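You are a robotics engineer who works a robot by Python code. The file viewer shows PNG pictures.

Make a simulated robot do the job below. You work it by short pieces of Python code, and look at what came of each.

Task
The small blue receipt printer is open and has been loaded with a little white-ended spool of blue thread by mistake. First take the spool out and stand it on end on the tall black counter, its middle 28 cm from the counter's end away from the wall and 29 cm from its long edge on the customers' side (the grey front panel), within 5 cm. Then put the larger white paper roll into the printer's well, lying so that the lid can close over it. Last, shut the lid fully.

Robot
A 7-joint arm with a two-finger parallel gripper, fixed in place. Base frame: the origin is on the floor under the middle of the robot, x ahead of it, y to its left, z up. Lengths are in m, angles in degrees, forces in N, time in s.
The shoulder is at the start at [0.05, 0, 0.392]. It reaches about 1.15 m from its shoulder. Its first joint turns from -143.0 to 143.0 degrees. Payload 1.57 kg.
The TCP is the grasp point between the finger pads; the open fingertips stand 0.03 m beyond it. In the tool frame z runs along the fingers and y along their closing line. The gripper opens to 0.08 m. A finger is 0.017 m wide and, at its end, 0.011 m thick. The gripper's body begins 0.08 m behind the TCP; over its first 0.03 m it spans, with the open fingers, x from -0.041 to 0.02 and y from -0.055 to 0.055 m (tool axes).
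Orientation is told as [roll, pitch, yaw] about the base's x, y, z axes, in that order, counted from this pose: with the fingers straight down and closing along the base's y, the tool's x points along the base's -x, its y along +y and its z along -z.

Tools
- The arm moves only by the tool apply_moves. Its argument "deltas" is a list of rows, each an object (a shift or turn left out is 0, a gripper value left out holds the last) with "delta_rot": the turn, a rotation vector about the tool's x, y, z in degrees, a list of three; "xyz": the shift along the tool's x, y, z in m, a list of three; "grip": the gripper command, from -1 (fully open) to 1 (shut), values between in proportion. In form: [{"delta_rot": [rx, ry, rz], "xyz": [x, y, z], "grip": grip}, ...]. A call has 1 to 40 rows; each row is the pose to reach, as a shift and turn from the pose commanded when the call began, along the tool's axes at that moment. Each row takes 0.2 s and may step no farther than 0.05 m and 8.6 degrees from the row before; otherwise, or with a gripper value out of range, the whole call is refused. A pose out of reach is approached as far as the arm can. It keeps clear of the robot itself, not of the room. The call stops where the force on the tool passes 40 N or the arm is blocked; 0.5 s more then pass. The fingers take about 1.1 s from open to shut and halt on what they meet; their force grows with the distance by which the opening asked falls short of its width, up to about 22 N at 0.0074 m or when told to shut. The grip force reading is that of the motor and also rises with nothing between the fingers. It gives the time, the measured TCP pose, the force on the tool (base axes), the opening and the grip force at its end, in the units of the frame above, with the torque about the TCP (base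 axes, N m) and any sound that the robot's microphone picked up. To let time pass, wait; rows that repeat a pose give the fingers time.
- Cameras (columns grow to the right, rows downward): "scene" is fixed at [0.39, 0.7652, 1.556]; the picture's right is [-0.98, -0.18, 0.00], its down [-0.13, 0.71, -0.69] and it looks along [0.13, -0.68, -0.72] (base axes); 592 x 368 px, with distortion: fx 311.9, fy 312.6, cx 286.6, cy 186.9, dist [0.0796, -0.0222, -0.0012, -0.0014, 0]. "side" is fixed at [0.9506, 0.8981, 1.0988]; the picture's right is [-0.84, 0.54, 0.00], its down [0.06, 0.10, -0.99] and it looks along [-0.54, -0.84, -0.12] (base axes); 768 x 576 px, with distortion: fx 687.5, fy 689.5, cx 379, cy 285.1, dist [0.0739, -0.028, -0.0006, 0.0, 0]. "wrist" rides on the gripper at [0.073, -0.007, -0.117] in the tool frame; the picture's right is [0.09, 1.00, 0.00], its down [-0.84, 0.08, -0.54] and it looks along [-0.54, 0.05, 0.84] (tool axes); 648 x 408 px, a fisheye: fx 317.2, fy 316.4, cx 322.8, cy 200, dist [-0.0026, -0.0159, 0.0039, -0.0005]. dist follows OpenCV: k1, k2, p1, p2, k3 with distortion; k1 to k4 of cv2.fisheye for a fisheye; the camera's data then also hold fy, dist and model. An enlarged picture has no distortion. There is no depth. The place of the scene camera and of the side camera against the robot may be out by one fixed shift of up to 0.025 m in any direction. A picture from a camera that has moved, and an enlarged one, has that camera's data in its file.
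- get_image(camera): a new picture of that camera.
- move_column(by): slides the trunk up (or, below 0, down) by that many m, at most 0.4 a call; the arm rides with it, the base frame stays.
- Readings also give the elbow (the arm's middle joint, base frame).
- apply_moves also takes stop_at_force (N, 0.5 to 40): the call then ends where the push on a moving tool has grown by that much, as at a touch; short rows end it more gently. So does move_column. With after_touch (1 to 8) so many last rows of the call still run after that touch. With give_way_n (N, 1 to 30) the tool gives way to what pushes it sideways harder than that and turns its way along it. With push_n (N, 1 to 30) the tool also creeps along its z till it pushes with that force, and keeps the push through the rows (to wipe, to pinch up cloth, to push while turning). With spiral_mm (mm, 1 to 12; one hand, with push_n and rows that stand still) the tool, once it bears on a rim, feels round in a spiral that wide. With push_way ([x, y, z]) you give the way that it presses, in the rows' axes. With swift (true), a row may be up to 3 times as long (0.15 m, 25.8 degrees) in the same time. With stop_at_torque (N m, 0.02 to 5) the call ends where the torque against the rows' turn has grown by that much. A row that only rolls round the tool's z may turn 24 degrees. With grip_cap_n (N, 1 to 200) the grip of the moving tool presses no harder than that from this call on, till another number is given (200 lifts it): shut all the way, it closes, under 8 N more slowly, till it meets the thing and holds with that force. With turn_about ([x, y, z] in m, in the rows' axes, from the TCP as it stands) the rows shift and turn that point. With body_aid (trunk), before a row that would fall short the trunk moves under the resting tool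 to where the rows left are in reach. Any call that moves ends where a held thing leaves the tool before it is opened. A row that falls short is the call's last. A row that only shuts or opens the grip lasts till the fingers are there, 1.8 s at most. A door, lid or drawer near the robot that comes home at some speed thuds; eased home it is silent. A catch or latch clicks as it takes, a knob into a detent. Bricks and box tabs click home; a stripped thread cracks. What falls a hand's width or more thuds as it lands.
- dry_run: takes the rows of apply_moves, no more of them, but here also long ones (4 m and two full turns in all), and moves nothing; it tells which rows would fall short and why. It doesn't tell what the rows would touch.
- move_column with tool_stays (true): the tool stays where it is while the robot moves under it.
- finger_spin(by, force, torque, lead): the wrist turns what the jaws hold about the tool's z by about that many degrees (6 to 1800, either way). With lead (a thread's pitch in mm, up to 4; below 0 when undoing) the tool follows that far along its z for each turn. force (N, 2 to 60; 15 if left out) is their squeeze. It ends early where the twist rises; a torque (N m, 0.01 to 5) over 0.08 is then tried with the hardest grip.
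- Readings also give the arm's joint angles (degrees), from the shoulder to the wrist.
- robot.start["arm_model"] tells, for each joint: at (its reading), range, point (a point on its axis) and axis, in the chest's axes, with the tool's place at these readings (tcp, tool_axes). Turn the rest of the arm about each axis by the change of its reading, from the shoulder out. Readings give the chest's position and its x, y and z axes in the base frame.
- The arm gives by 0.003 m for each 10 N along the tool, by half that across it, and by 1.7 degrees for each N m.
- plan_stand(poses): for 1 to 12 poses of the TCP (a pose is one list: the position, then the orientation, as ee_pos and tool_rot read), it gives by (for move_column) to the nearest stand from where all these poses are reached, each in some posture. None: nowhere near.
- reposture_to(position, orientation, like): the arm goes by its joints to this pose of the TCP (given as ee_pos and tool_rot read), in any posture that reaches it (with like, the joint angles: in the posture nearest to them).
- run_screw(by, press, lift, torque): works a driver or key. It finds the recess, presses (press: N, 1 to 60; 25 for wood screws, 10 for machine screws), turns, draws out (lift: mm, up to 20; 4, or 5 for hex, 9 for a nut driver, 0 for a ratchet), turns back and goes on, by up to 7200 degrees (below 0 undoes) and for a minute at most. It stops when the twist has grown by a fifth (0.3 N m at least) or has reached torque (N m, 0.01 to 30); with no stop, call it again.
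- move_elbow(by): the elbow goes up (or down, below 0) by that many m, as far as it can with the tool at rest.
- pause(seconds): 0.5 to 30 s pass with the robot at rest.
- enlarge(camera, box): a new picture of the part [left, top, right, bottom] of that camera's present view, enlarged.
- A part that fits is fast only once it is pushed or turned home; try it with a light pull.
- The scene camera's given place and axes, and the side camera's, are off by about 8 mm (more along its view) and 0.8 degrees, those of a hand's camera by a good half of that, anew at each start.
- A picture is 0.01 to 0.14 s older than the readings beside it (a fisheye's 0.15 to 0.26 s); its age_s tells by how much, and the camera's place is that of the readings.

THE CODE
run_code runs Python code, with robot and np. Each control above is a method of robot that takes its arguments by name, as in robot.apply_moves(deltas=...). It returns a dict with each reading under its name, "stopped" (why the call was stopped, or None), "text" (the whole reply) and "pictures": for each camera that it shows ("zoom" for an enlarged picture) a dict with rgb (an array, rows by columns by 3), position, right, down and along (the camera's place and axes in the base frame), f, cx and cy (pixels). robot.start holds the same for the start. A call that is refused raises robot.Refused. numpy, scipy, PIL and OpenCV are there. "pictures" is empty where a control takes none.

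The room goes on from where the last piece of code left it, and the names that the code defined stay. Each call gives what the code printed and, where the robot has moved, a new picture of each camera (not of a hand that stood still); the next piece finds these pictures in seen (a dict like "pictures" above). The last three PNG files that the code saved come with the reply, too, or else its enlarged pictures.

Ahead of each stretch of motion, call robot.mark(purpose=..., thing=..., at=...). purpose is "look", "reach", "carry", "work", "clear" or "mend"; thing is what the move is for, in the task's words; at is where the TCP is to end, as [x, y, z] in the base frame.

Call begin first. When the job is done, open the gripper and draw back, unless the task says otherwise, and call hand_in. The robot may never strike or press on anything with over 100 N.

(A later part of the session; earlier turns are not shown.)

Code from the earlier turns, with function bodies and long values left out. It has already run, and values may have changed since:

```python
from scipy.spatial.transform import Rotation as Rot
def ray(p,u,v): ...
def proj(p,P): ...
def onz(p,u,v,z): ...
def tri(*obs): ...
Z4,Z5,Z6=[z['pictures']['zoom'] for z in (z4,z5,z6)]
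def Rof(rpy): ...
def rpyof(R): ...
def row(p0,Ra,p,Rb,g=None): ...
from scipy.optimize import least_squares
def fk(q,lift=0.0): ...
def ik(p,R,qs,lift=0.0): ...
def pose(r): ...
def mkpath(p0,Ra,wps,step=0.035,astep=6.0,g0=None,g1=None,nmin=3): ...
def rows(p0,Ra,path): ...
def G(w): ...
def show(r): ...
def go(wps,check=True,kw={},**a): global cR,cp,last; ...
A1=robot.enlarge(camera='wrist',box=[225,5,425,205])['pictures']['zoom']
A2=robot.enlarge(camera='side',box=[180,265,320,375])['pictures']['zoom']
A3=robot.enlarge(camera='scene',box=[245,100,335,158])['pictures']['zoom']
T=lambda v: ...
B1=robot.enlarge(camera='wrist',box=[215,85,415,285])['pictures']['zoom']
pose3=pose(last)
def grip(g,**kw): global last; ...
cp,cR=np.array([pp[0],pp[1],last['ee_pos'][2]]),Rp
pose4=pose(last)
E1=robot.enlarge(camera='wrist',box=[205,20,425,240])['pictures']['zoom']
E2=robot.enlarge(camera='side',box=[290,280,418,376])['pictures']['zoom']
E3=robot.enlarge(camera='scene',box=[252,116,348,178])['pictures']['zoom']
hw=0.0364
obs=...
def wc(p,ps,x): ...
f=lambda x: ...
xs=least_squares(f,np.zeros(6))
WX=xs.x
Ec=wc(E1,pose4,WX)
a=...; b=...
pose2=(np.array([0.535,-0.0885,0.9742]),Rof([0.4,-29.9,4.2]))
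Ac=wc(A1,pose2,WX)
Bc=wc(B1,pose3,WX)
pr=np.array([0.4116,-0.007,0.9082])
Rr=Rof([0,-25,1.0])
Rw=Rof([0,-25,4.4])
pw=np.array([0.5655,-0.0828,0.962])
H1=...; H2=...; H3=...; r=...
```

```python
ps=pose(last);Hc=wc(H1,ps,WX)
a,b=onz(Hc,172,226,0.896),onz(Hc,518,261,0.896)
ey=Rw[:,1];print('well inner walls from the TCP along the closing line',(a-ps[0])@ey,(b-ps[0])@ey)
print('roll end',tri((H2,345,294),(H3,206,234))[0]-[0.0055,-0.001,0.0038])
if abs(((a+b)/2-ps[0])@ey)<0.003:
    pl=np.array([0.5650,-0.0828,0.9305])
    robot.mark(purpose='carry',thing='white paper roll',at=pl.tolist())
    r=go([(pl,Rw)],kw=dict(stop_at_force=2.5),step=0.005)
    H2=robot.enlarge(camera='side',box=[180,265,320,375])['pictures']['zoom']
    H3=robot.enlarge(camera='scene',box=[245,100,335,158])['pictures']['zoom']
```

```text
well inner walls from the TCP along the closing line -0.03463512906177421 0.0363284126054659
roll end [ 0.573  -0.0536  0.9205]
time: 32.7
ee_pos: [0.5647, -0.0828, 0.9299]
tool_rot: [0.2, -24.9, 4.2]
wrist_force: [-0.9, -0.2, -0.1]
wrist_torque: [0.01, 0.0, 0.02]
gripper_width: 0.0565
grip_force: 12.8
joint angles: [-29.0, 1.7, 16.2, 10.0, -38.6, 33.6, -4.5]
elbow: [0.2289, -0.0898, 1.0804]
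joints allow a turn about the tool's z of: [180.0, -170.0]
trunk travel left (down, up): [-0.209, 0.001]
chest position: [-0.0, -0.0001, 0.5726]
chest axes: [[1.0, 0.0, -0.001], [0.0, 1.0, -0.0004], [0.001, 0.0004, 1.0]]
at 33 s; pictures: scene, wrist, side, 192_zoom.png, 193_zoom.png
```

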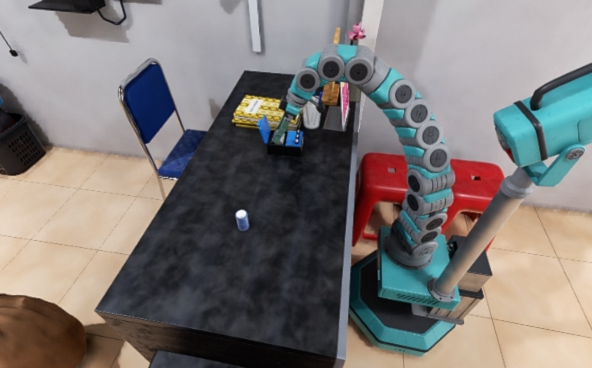

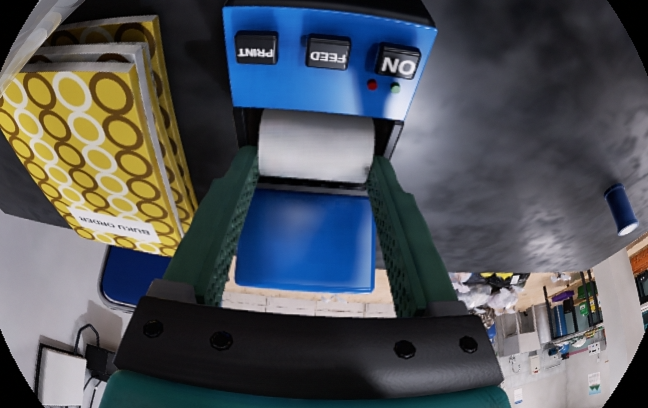

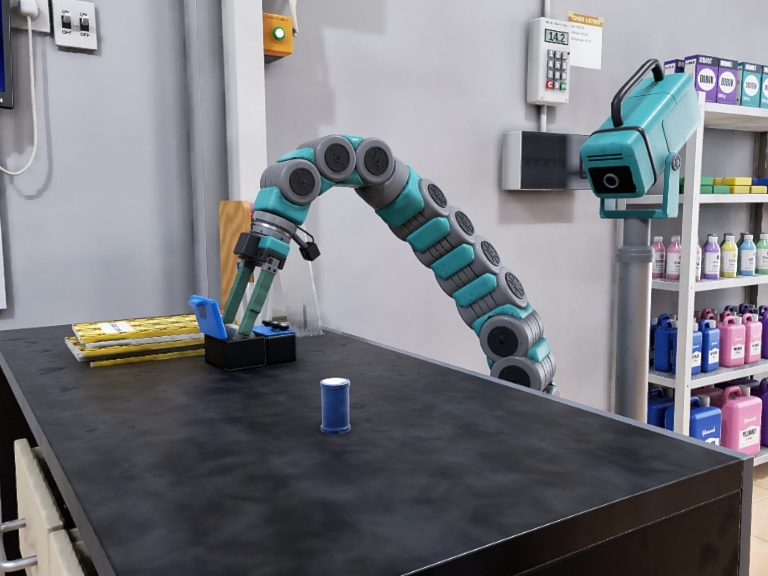

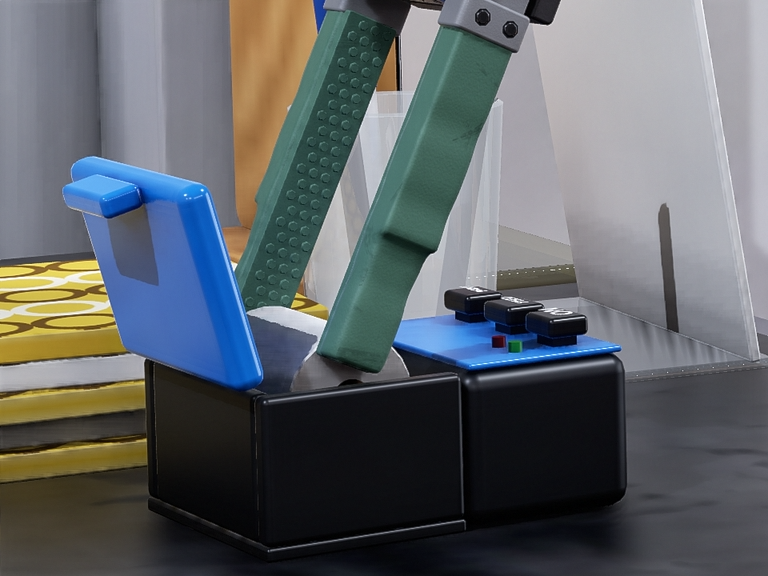

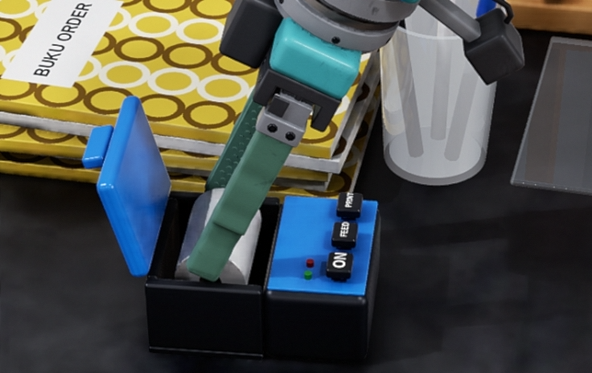

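```python
robot.mark(purpose='clear',thing='white paper roll',at=pl.tolist())
r=grip(G(0.066))
J1=robot.enlarge(camera='wrist',box=[195,80,435,320])['pictures']['zoom'];pose5=pose(r)
J2=robot.enlarge(camera='side',box=[178,285,298,375])['pictures']['zoom']
J3=robot.enlarge(camera='scene',box=[245,100,335,158])['pictures']['zoom']
SH=np.array([0.0055,-0.001,0.0038])
yaw=np.radians(4.3);ex=np.array([np.cos(yaw),np.sin(yaw),0]);ey=np.array([-np.sin(yaw),np.cos(yaw),0]);O=np.array([0.5745,-0.082,0])
def onside(p,u,v,yy):
    o,d=ray(p,u,v);o=o-SH;X=o+d*(yy-(o-O)@ey)/(d@ey);return np.array([(X-O)@ex,X[2]])
for n,uv in dict(top_out=(188,191),top_in=(208,185),bot_out=(243,391),bot_in=(264,382),rim_back=(252,396),rim_front=(460,375),panel=(470,367),base=(268,560)).items():print(n,onside(A2,*uv,0.040))
for n,uv in dict(top_out=(96,190),top_in=(108,186),bot_out=(133,277),bot_in=(147,273),rim_back=(146,281),rim_front=(263,290)).items():print('scene',n,onside(A3,*uv,0.040))
for a,b in (((103,202),(83,158)),((64,187),(95,127))):
    X=tri((A2,*a),(A3,*b));print('tab',X[1],(X[0]-SH-O)@ex,(X[0]-SH-O)@ey,X[0][2]-SH[2])
```

```text
time: 33.5
ee_pos: [0.5641, -0.0836, 0.9284]
tool_rot: [0.2, -24.8, 4.2]
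wrist_force: [0.8, -0.6, -0.8]
mean force: [0.24, 0.14, -0.13]
wrist_torque: [0.01, -0.05, 0.0]
gripper_width: 0.0662
grip_force: 0.1
joint angles: [-28.9, 1.7, 16.2, 10.1, -38.6, 33.6, -4.5]
elbow: [0.2289, -0.0898, 1.0804]
joints allow a turn about the tool's z of: [180.0, -170.0]
trunk travel left (down, up): [-0.209, 0.001]
chest position: [-0.0, -0.0001, 0.5726]
chest axes: [[1.0, 0.0, -0.001], [0.0, 1.0, -0.0004], [0.001, 0.0004, 1.0]]
top_out [0.0521 0.9562]
top_in [0.0464 0.9573]
bot_out [0.0379 0.8998]
bot_in [0.0317 0.9015]
rim_back [0.0353 0.8981]
rim_front [-0.028   0.8964]
panel [-0.0312  0.8984]
base [0.0319 0.8517]
scene top_out [0.0531 0.951 ]
scene top_in [0.0469 0.9539]
scene bot_out [0.0371 0.8977]
scene bot_in [0.0297 0.901 ]
scene rim_back [0.0304 0.8957]
scene rim_front [-0.0305  0.8951]
tab [0.0004, 0.0004] 0.06472861824044787 0.01281893537579807 0.9508001223399445
tab [0.0012, 0.0012] 0.06388443097660378 -0.01564562209165873 0.9510860503246663
at 34 s; pictures: scene, wrist, side, 196_zoom.png, 197_zoom.png, 198_zoom.png
```

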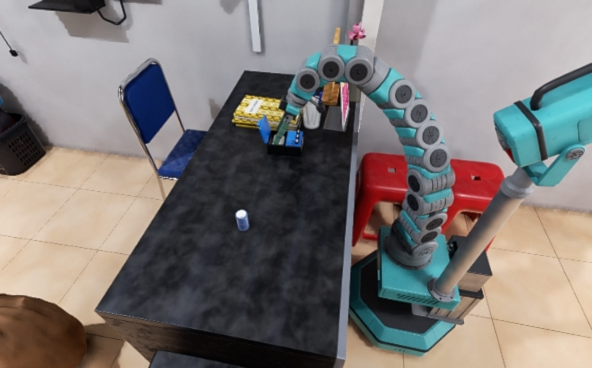

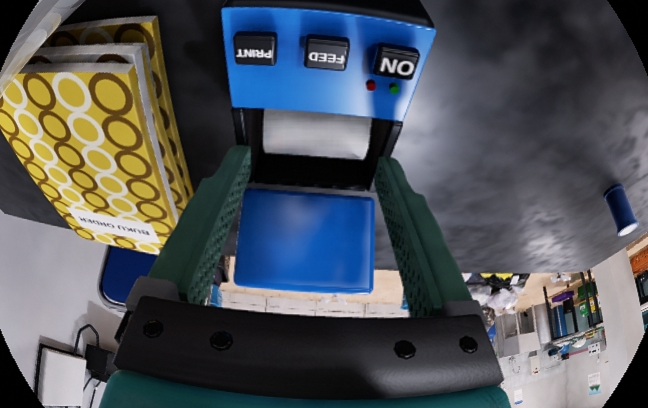

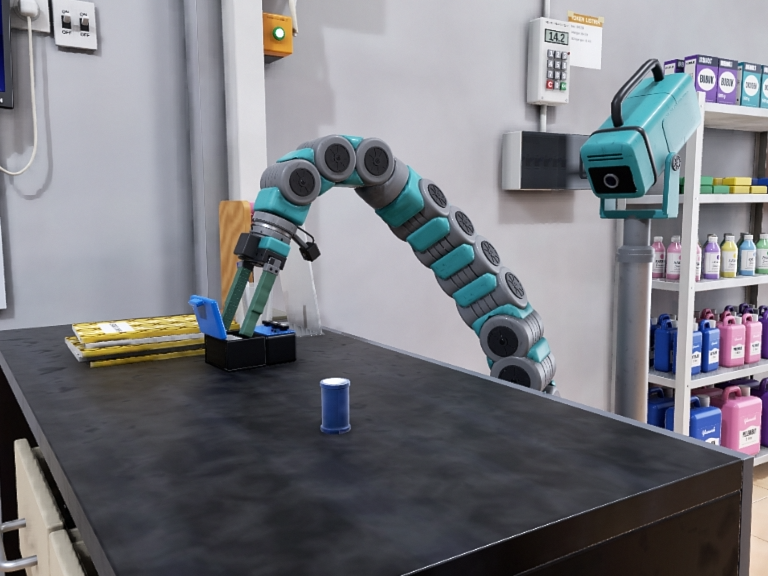

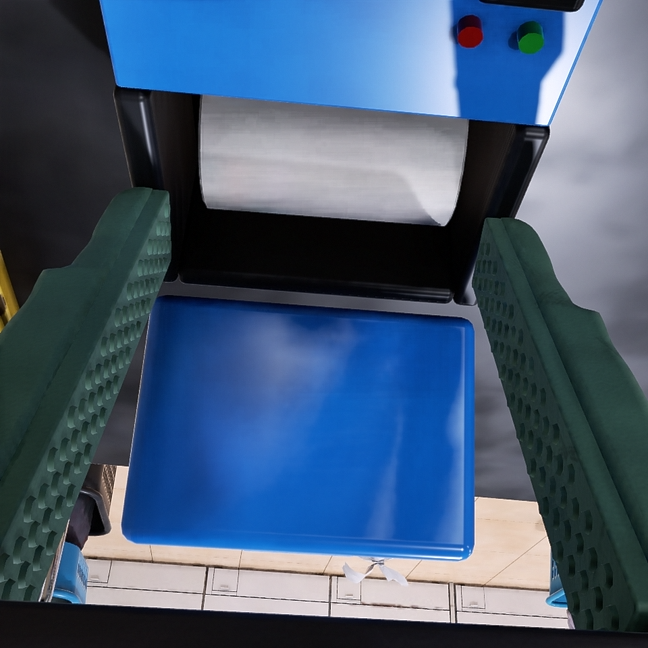

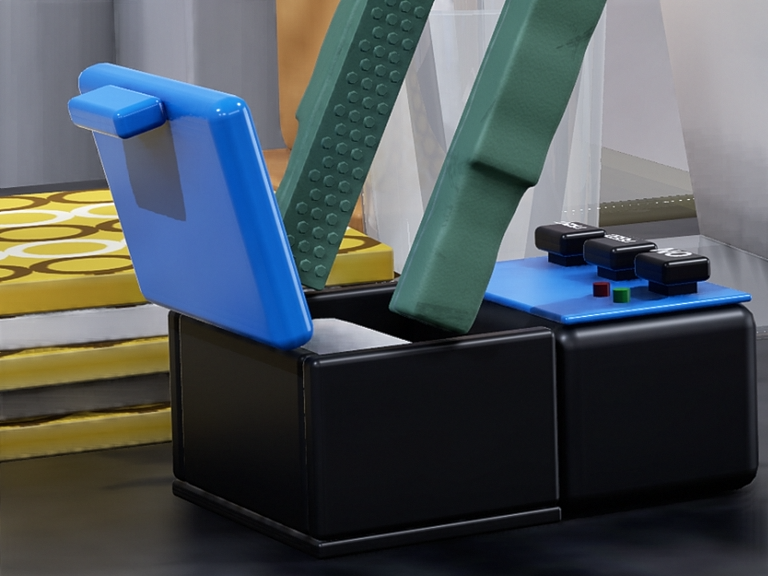

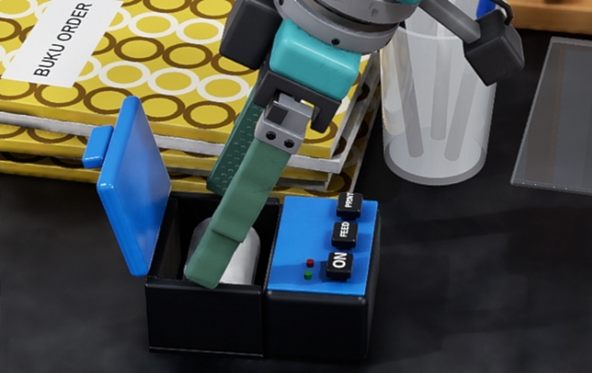

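```python
HG=np.array([0.034,0.9005])
def lidpt(th,r,h):
    t=np.radians(th);return HG+r*np.array([-np.cos(t),np.sin(t)])+h*np.array([np.sin(t),np.cos(t)])
def tcp_for(sz,tau,up=0.0):
    R=Rof([0,-tau,4.4]);X=O+ex*sz[0]+[0,-0.0005,sz[1]]
    return X-R@np.array([0.0085,0,0.03-up]),R
def over(tau):
    n=np.array([np.cos(np.radians(tau)),np.sin(np.radians(tau))])
    E=lidpt(105,0.060,0.0035)
    return [tcp_for([0.002,0.935],27),tcp_for([0.022,0.966],tau-3),tcp_for([0.052,0.968],tau),tcp_for(E+0.004*n,tau,0.012)]
for tau in (30,33,36,39):
    w=over(tau);path=mkpath(cp,cR,w,step=0.018,g0=G(0.066),g1=G(0.046))
    print(tau,w[-1][0],len(path),robot.dry_run(deltas=rows(cp,cR,path))['text'][:160])
```

```text
30 [ 0.6291 -0.0784  0.9794] 9 every row is in reach
33 [ 0.6279 -0.0785  0.9795] 9 every row is in reach
36 [ 0.6268 -0.0786  0.9795] 9 every row is in reach
39 [ 0.6257 -0.0787  0.9794] 9 every row is in reach
at 34 s; pictures: scene, wrist, side
```

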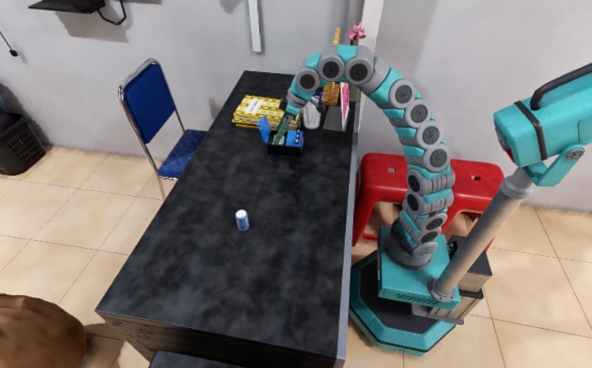

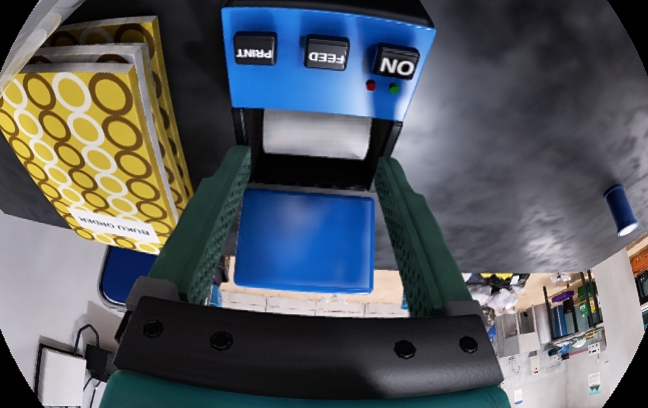

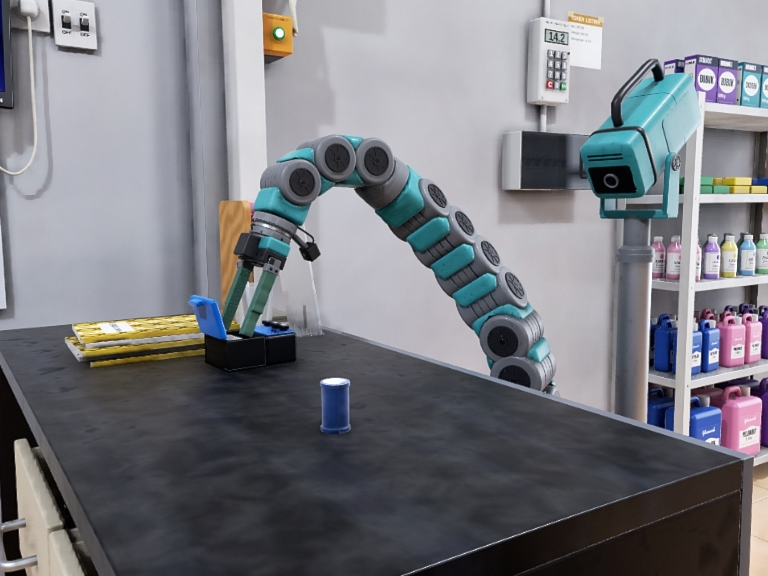

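```python
tau=32
n=np.array([np.cos(np.radians(tau)),np.sin(np.radians(tau))]);E=lidpt(105,0.060,0.0035)
w=[tcp_for([0.002,0.935],27),tcp_for([0.022,0.967],tau-2),tcp_for([0.053,0.970],tau),tcp_for(E+0.0045*n,tau,0.011)]
robot.mark(purpose='reach',thing='printer lid',at=w[-1][0].tolist())
r=go(w,step=0.013,g0=G(0.066),g1=G(0.046))
K2=robot.enlarge(camera='side',box=[168,270,308,375])['pictures']['zoom']
K3=robot.enlarge(camera='scene',box=[235,100,325,158])['pictures']['zoom']
```

```text
time: 36.5
ee_pos: [0.6278, -0.0802, 0.9785]
tool_rot: [0.3, -31.9, 4.2]
wrist_force: [0.0, 0.3, 0.3]
wrist_torque: [-0.01, -0.03, 0.03]
gripper_width: 0.0454
grip_force: 0.1
joint angles: [-26.1, 7.4, 13.7, 2.6, -27.9, 35.8, -14.1]
elbow: [0.2907, -0.0461, 1.0745]
joints allow a turn about the tool's z of: [190.0, -160.0]
trunk travel left (down, up): [-0.209, 0.001]
chest position: [0.0002, 0.0, 0.5725]
chest axes: [[1.0, 0.0, -0.0015], [0.0, 1.0, -0.0007], [0.0015, 0.0007, 1.0]]
at 37 s; pictures: scene, wrist, side, 207_zoom.png, 208_zoom.png
```

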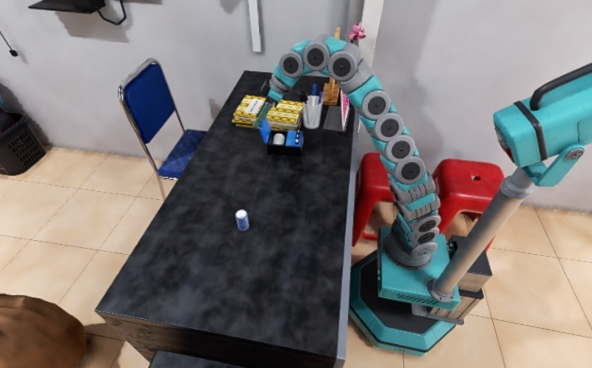

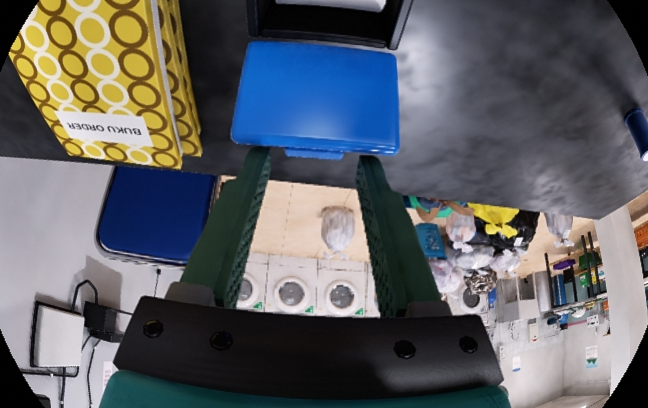

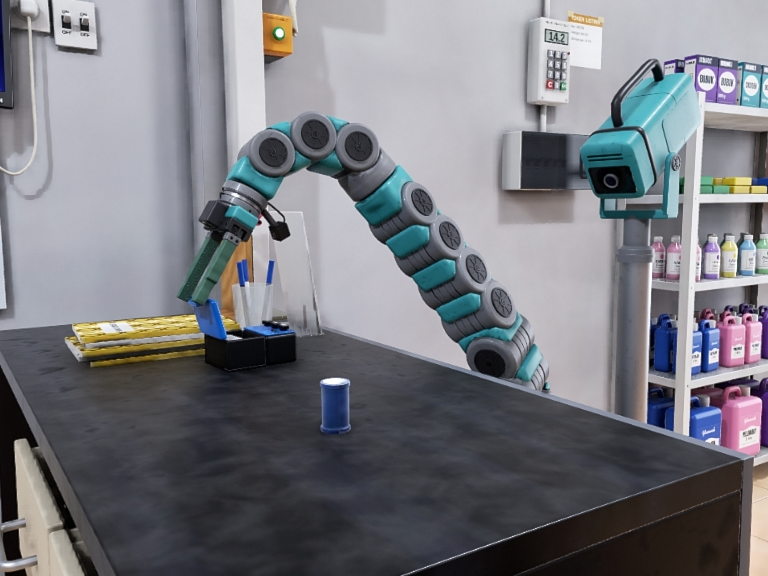

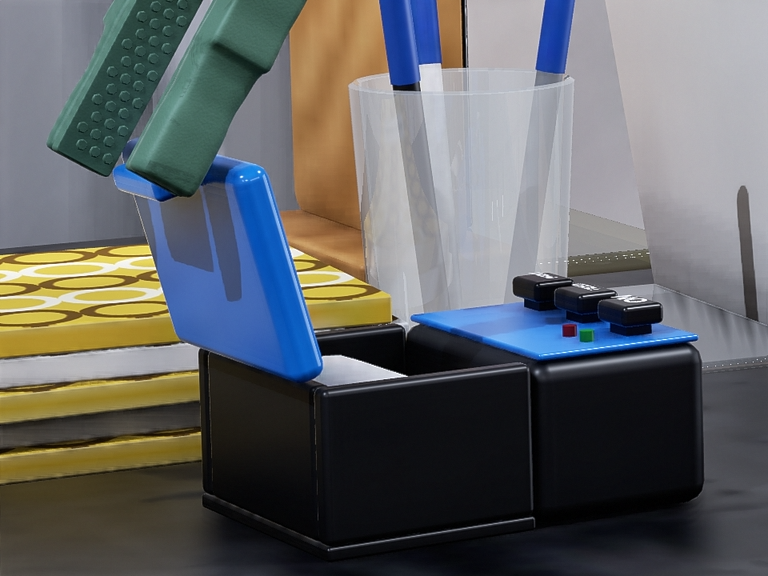

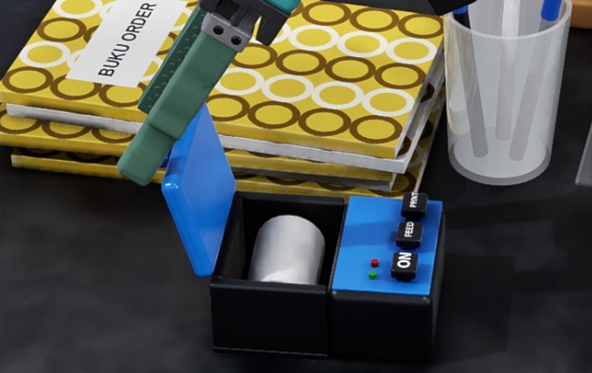

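```python
w=[]
for th,up in ((105,0.011),(95,0.0098),(85,0.009),(72,0.009),(58,0.009)): w.append(tcp_for(lidpt(th,0.060,0.0035),tau,up))
for th,t in ((45,31),(32,30),(20,29),(10,28),(0,28),(-4,28)): w.append(tcp_for(lidpt(th,0.051,0.0035),t))
robot.mark(purpose='work',thing='printer lid',at=w[-1][0].tolist())
print(w[-2][0])
r=go(w,kw=dict(stop_at_force=5),step=0.005)
K2=robot.enlarge(camera='side',box=[188,295,308,385])['pictures']['zoom']
K3=robot.enlarge(camera='scene',box=[235,100,325,158])['pictures']['zoom']
```

```text
[ 0.551  -0.0843  0.9345]
time: 41.6
ee_pos: [0.5504, -0.0854, 0.9385]
tool_rot: [0.4, -28.1, 4.0]
wrist_force: [0.0, -0.4, 0.4]
wrist_torque: [0.02, -0.03, 0.01]
gripper_width: 0.0454
grip_force: 0.0
joint angles: [-20.9, 0.9, 14.0, 12.2, -31.5, 31.7, -4.1]
elbow: [0.1988, -0.0968, 1.0911]
joints allow a turn about the tool's z of: [190.0, -170.0]
trunk travel left (down, up): [-0.209, 0.001]
chest position: [-0.0001, -0.0002, 0.5724]
chest axes: [[1.0, 0.0, -0.0008], [0.0, 1.0, -0.0004], [0.0008, 0.0004, 1.0]]
heard: click
stopped in row 23: the force on the tool changed by as much as was asked; the commanded pose now lies on the row's line, as far along as the tool got
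at 42 s; pictures: scene, wrist, side, 212_zoom.png, 213_zoom.png
```

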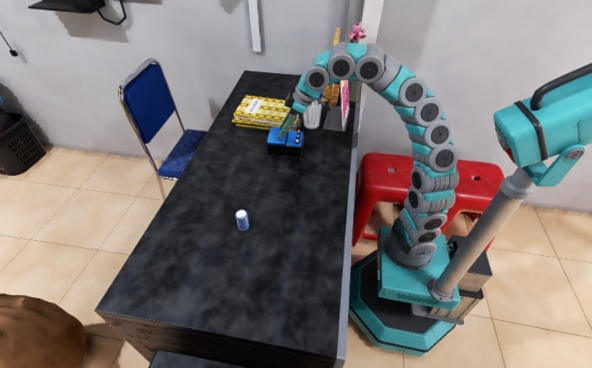

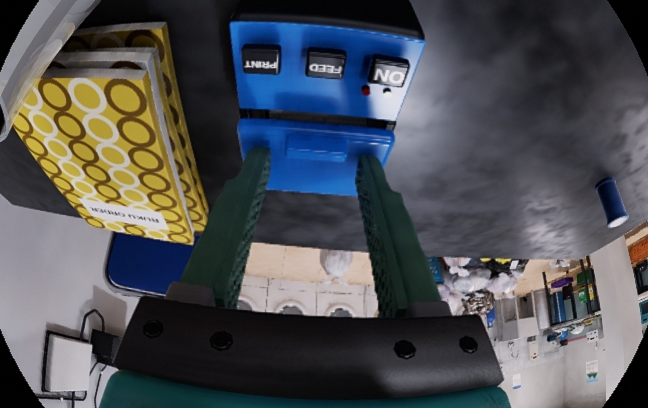

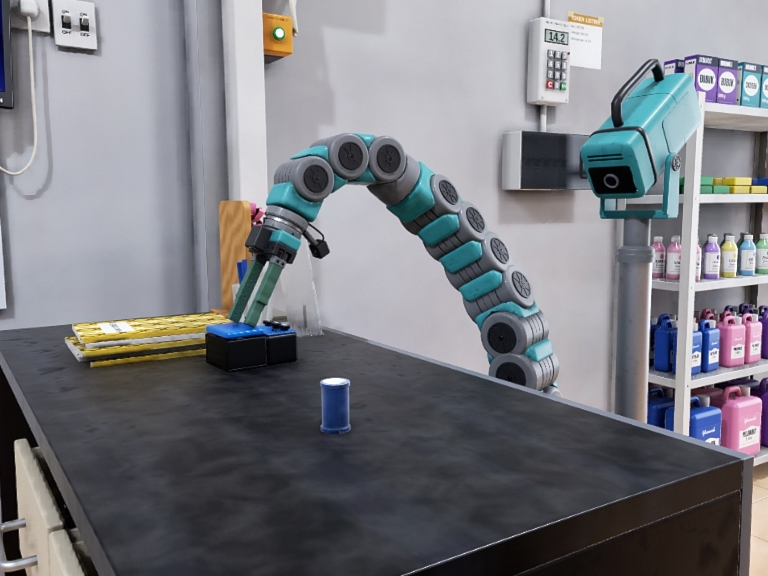

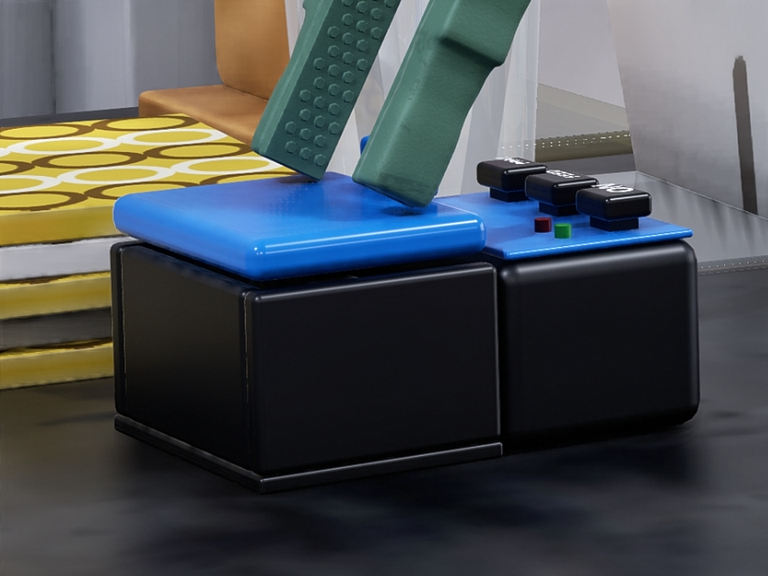

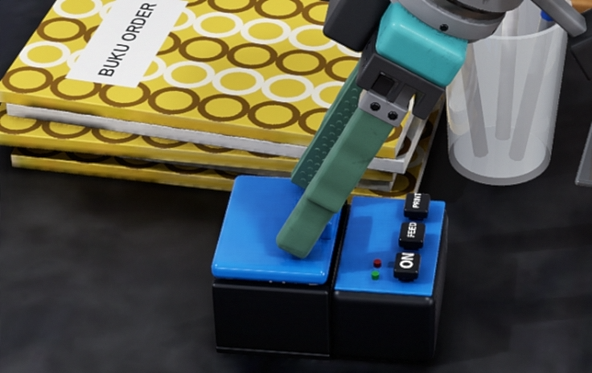

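```python
pe=np.array([0.46,-0.02,1.0])
robot.mark(purpose='clear',thing='printer lid',at=pe.tolist())
r=go([(cp+[-0.014,0.001,0.032],Rof([0,-29,4.4])),(pe,Rof([0,-33,4.4]))],step=0.025,g0=G(0.046),g1=-1)
M2=robot.enlarge(camera='side',box=[188,295,308,385])['pictures']['zoom']
M3=robot.enlarge(camera='scene',box=[195,125,355,235])['pictures']['zoom']
M4=robot.enlarge(camera='side',box=[270,355,400,452])['pictures']['zoom']
```

```text
time: 44.1
ee_pos: [0.4607, -0.0199, 1.0]
tool_rot: [-0.3, -33.0, 4.9]
wrist_force: [-1.1, 0.7, 0.0]
wrist_torque: [0.01, -0.01, 0.03]
gripper_width: 0.0779
grip_force: 0.1
joint angles: [-22.6, -3.3, 8.6, 14.8, -25.8, 32.1, 5.1]
elbow: [0.1081, -0.0716, 1.1186]
joints allow a turn about the tool's z of: [200.0, -200.0]
trunk travel left (down, up): [-0.209, 0.001]
chest position: [0.001, -0.0007, 0.573]
chest axes: [[1.0, 0.0, -0.0002], [0.0, 1.0, -0.0006], [0.0002, 0.0006, 1.0]]
at 44 s; pictures: scene, wrist, side, 217_zoom.png, 218_zoom.png, 219_zoom.png
```

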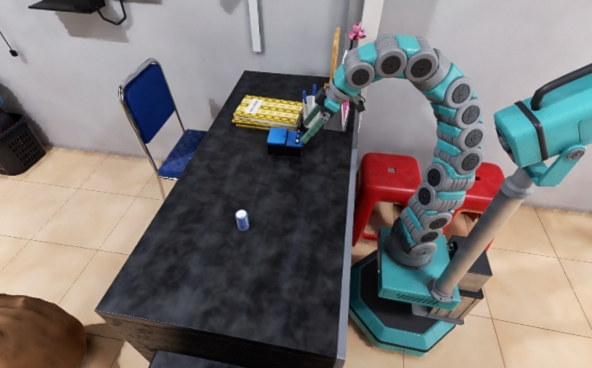

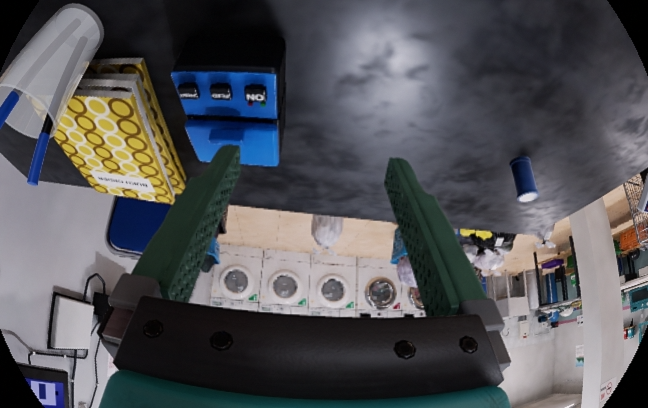

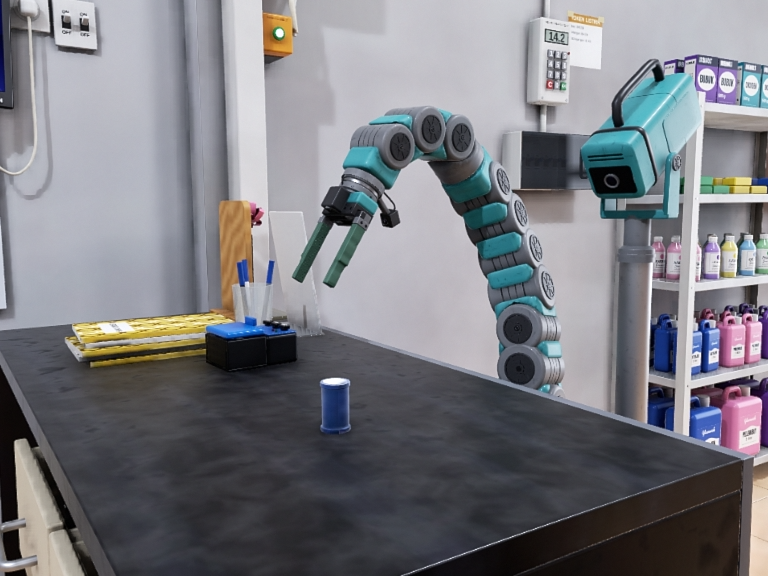

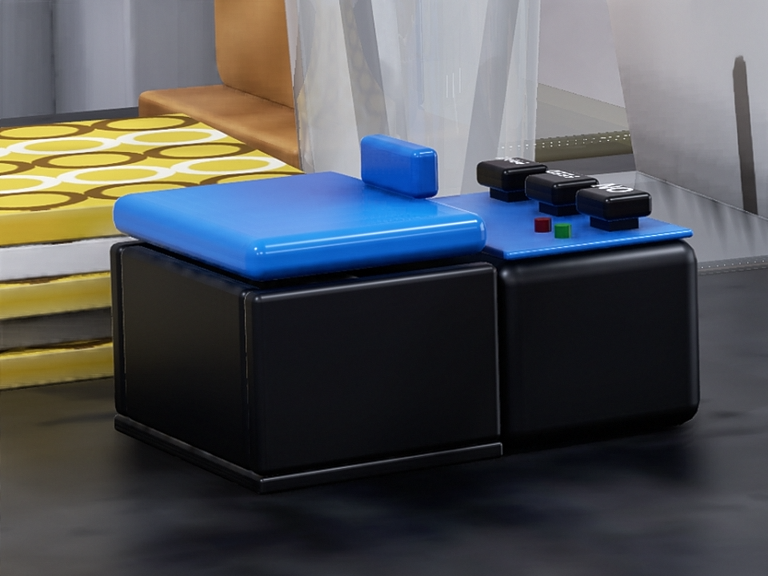

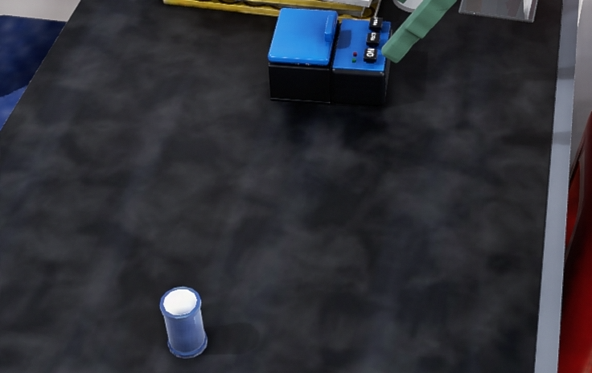

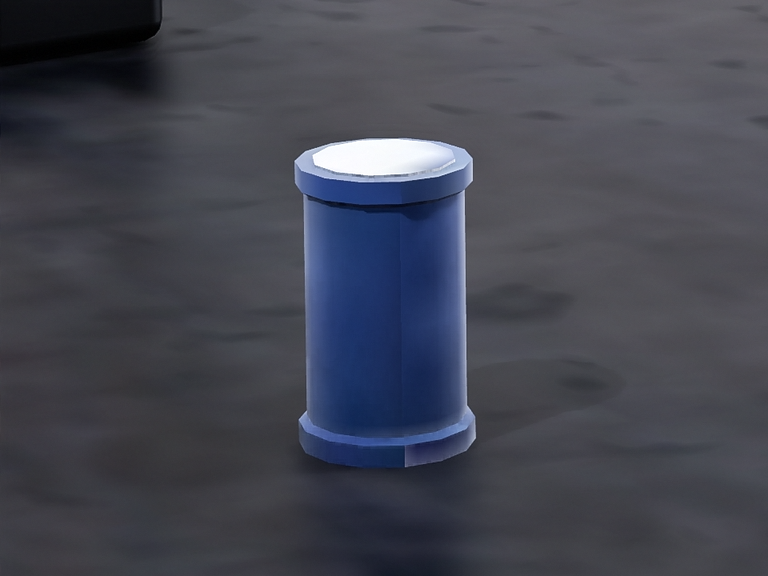

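```python
X,e=tri((M3,180,301),(M4,384,157));Cn=tri((Z4,328,320),(Z5,675,273))[0]
print(X,e,'from front',X[0]-Cn[0],'from end',Cn[1]-X[1])
for n,a,b in (('lid',(262,281),(476,254)),('rim',(258,293),(490,264))):
    a,b=onside(M2,*a,0.04),onside(M2,*b,0.04);print(n,a,b,np.degrees(np.arctan2(b[1]-a[1],a[0]-b[0])))
```

```text
[0.6047 0.2724 0.9103] [0.0009, 0.0009] from front 0.294986499672757 from end 0.28032787729553804
lid [0.0289 0.8998] [-0.0244  0.8997] -0.04893954510254657
rim [0.03   0.8972] [-0.028  0.897] -0.2020947702971188
at 44 s; pictures: none, as the robot has not moved
```

Request:
hand_in()

```text
Handed in.
```

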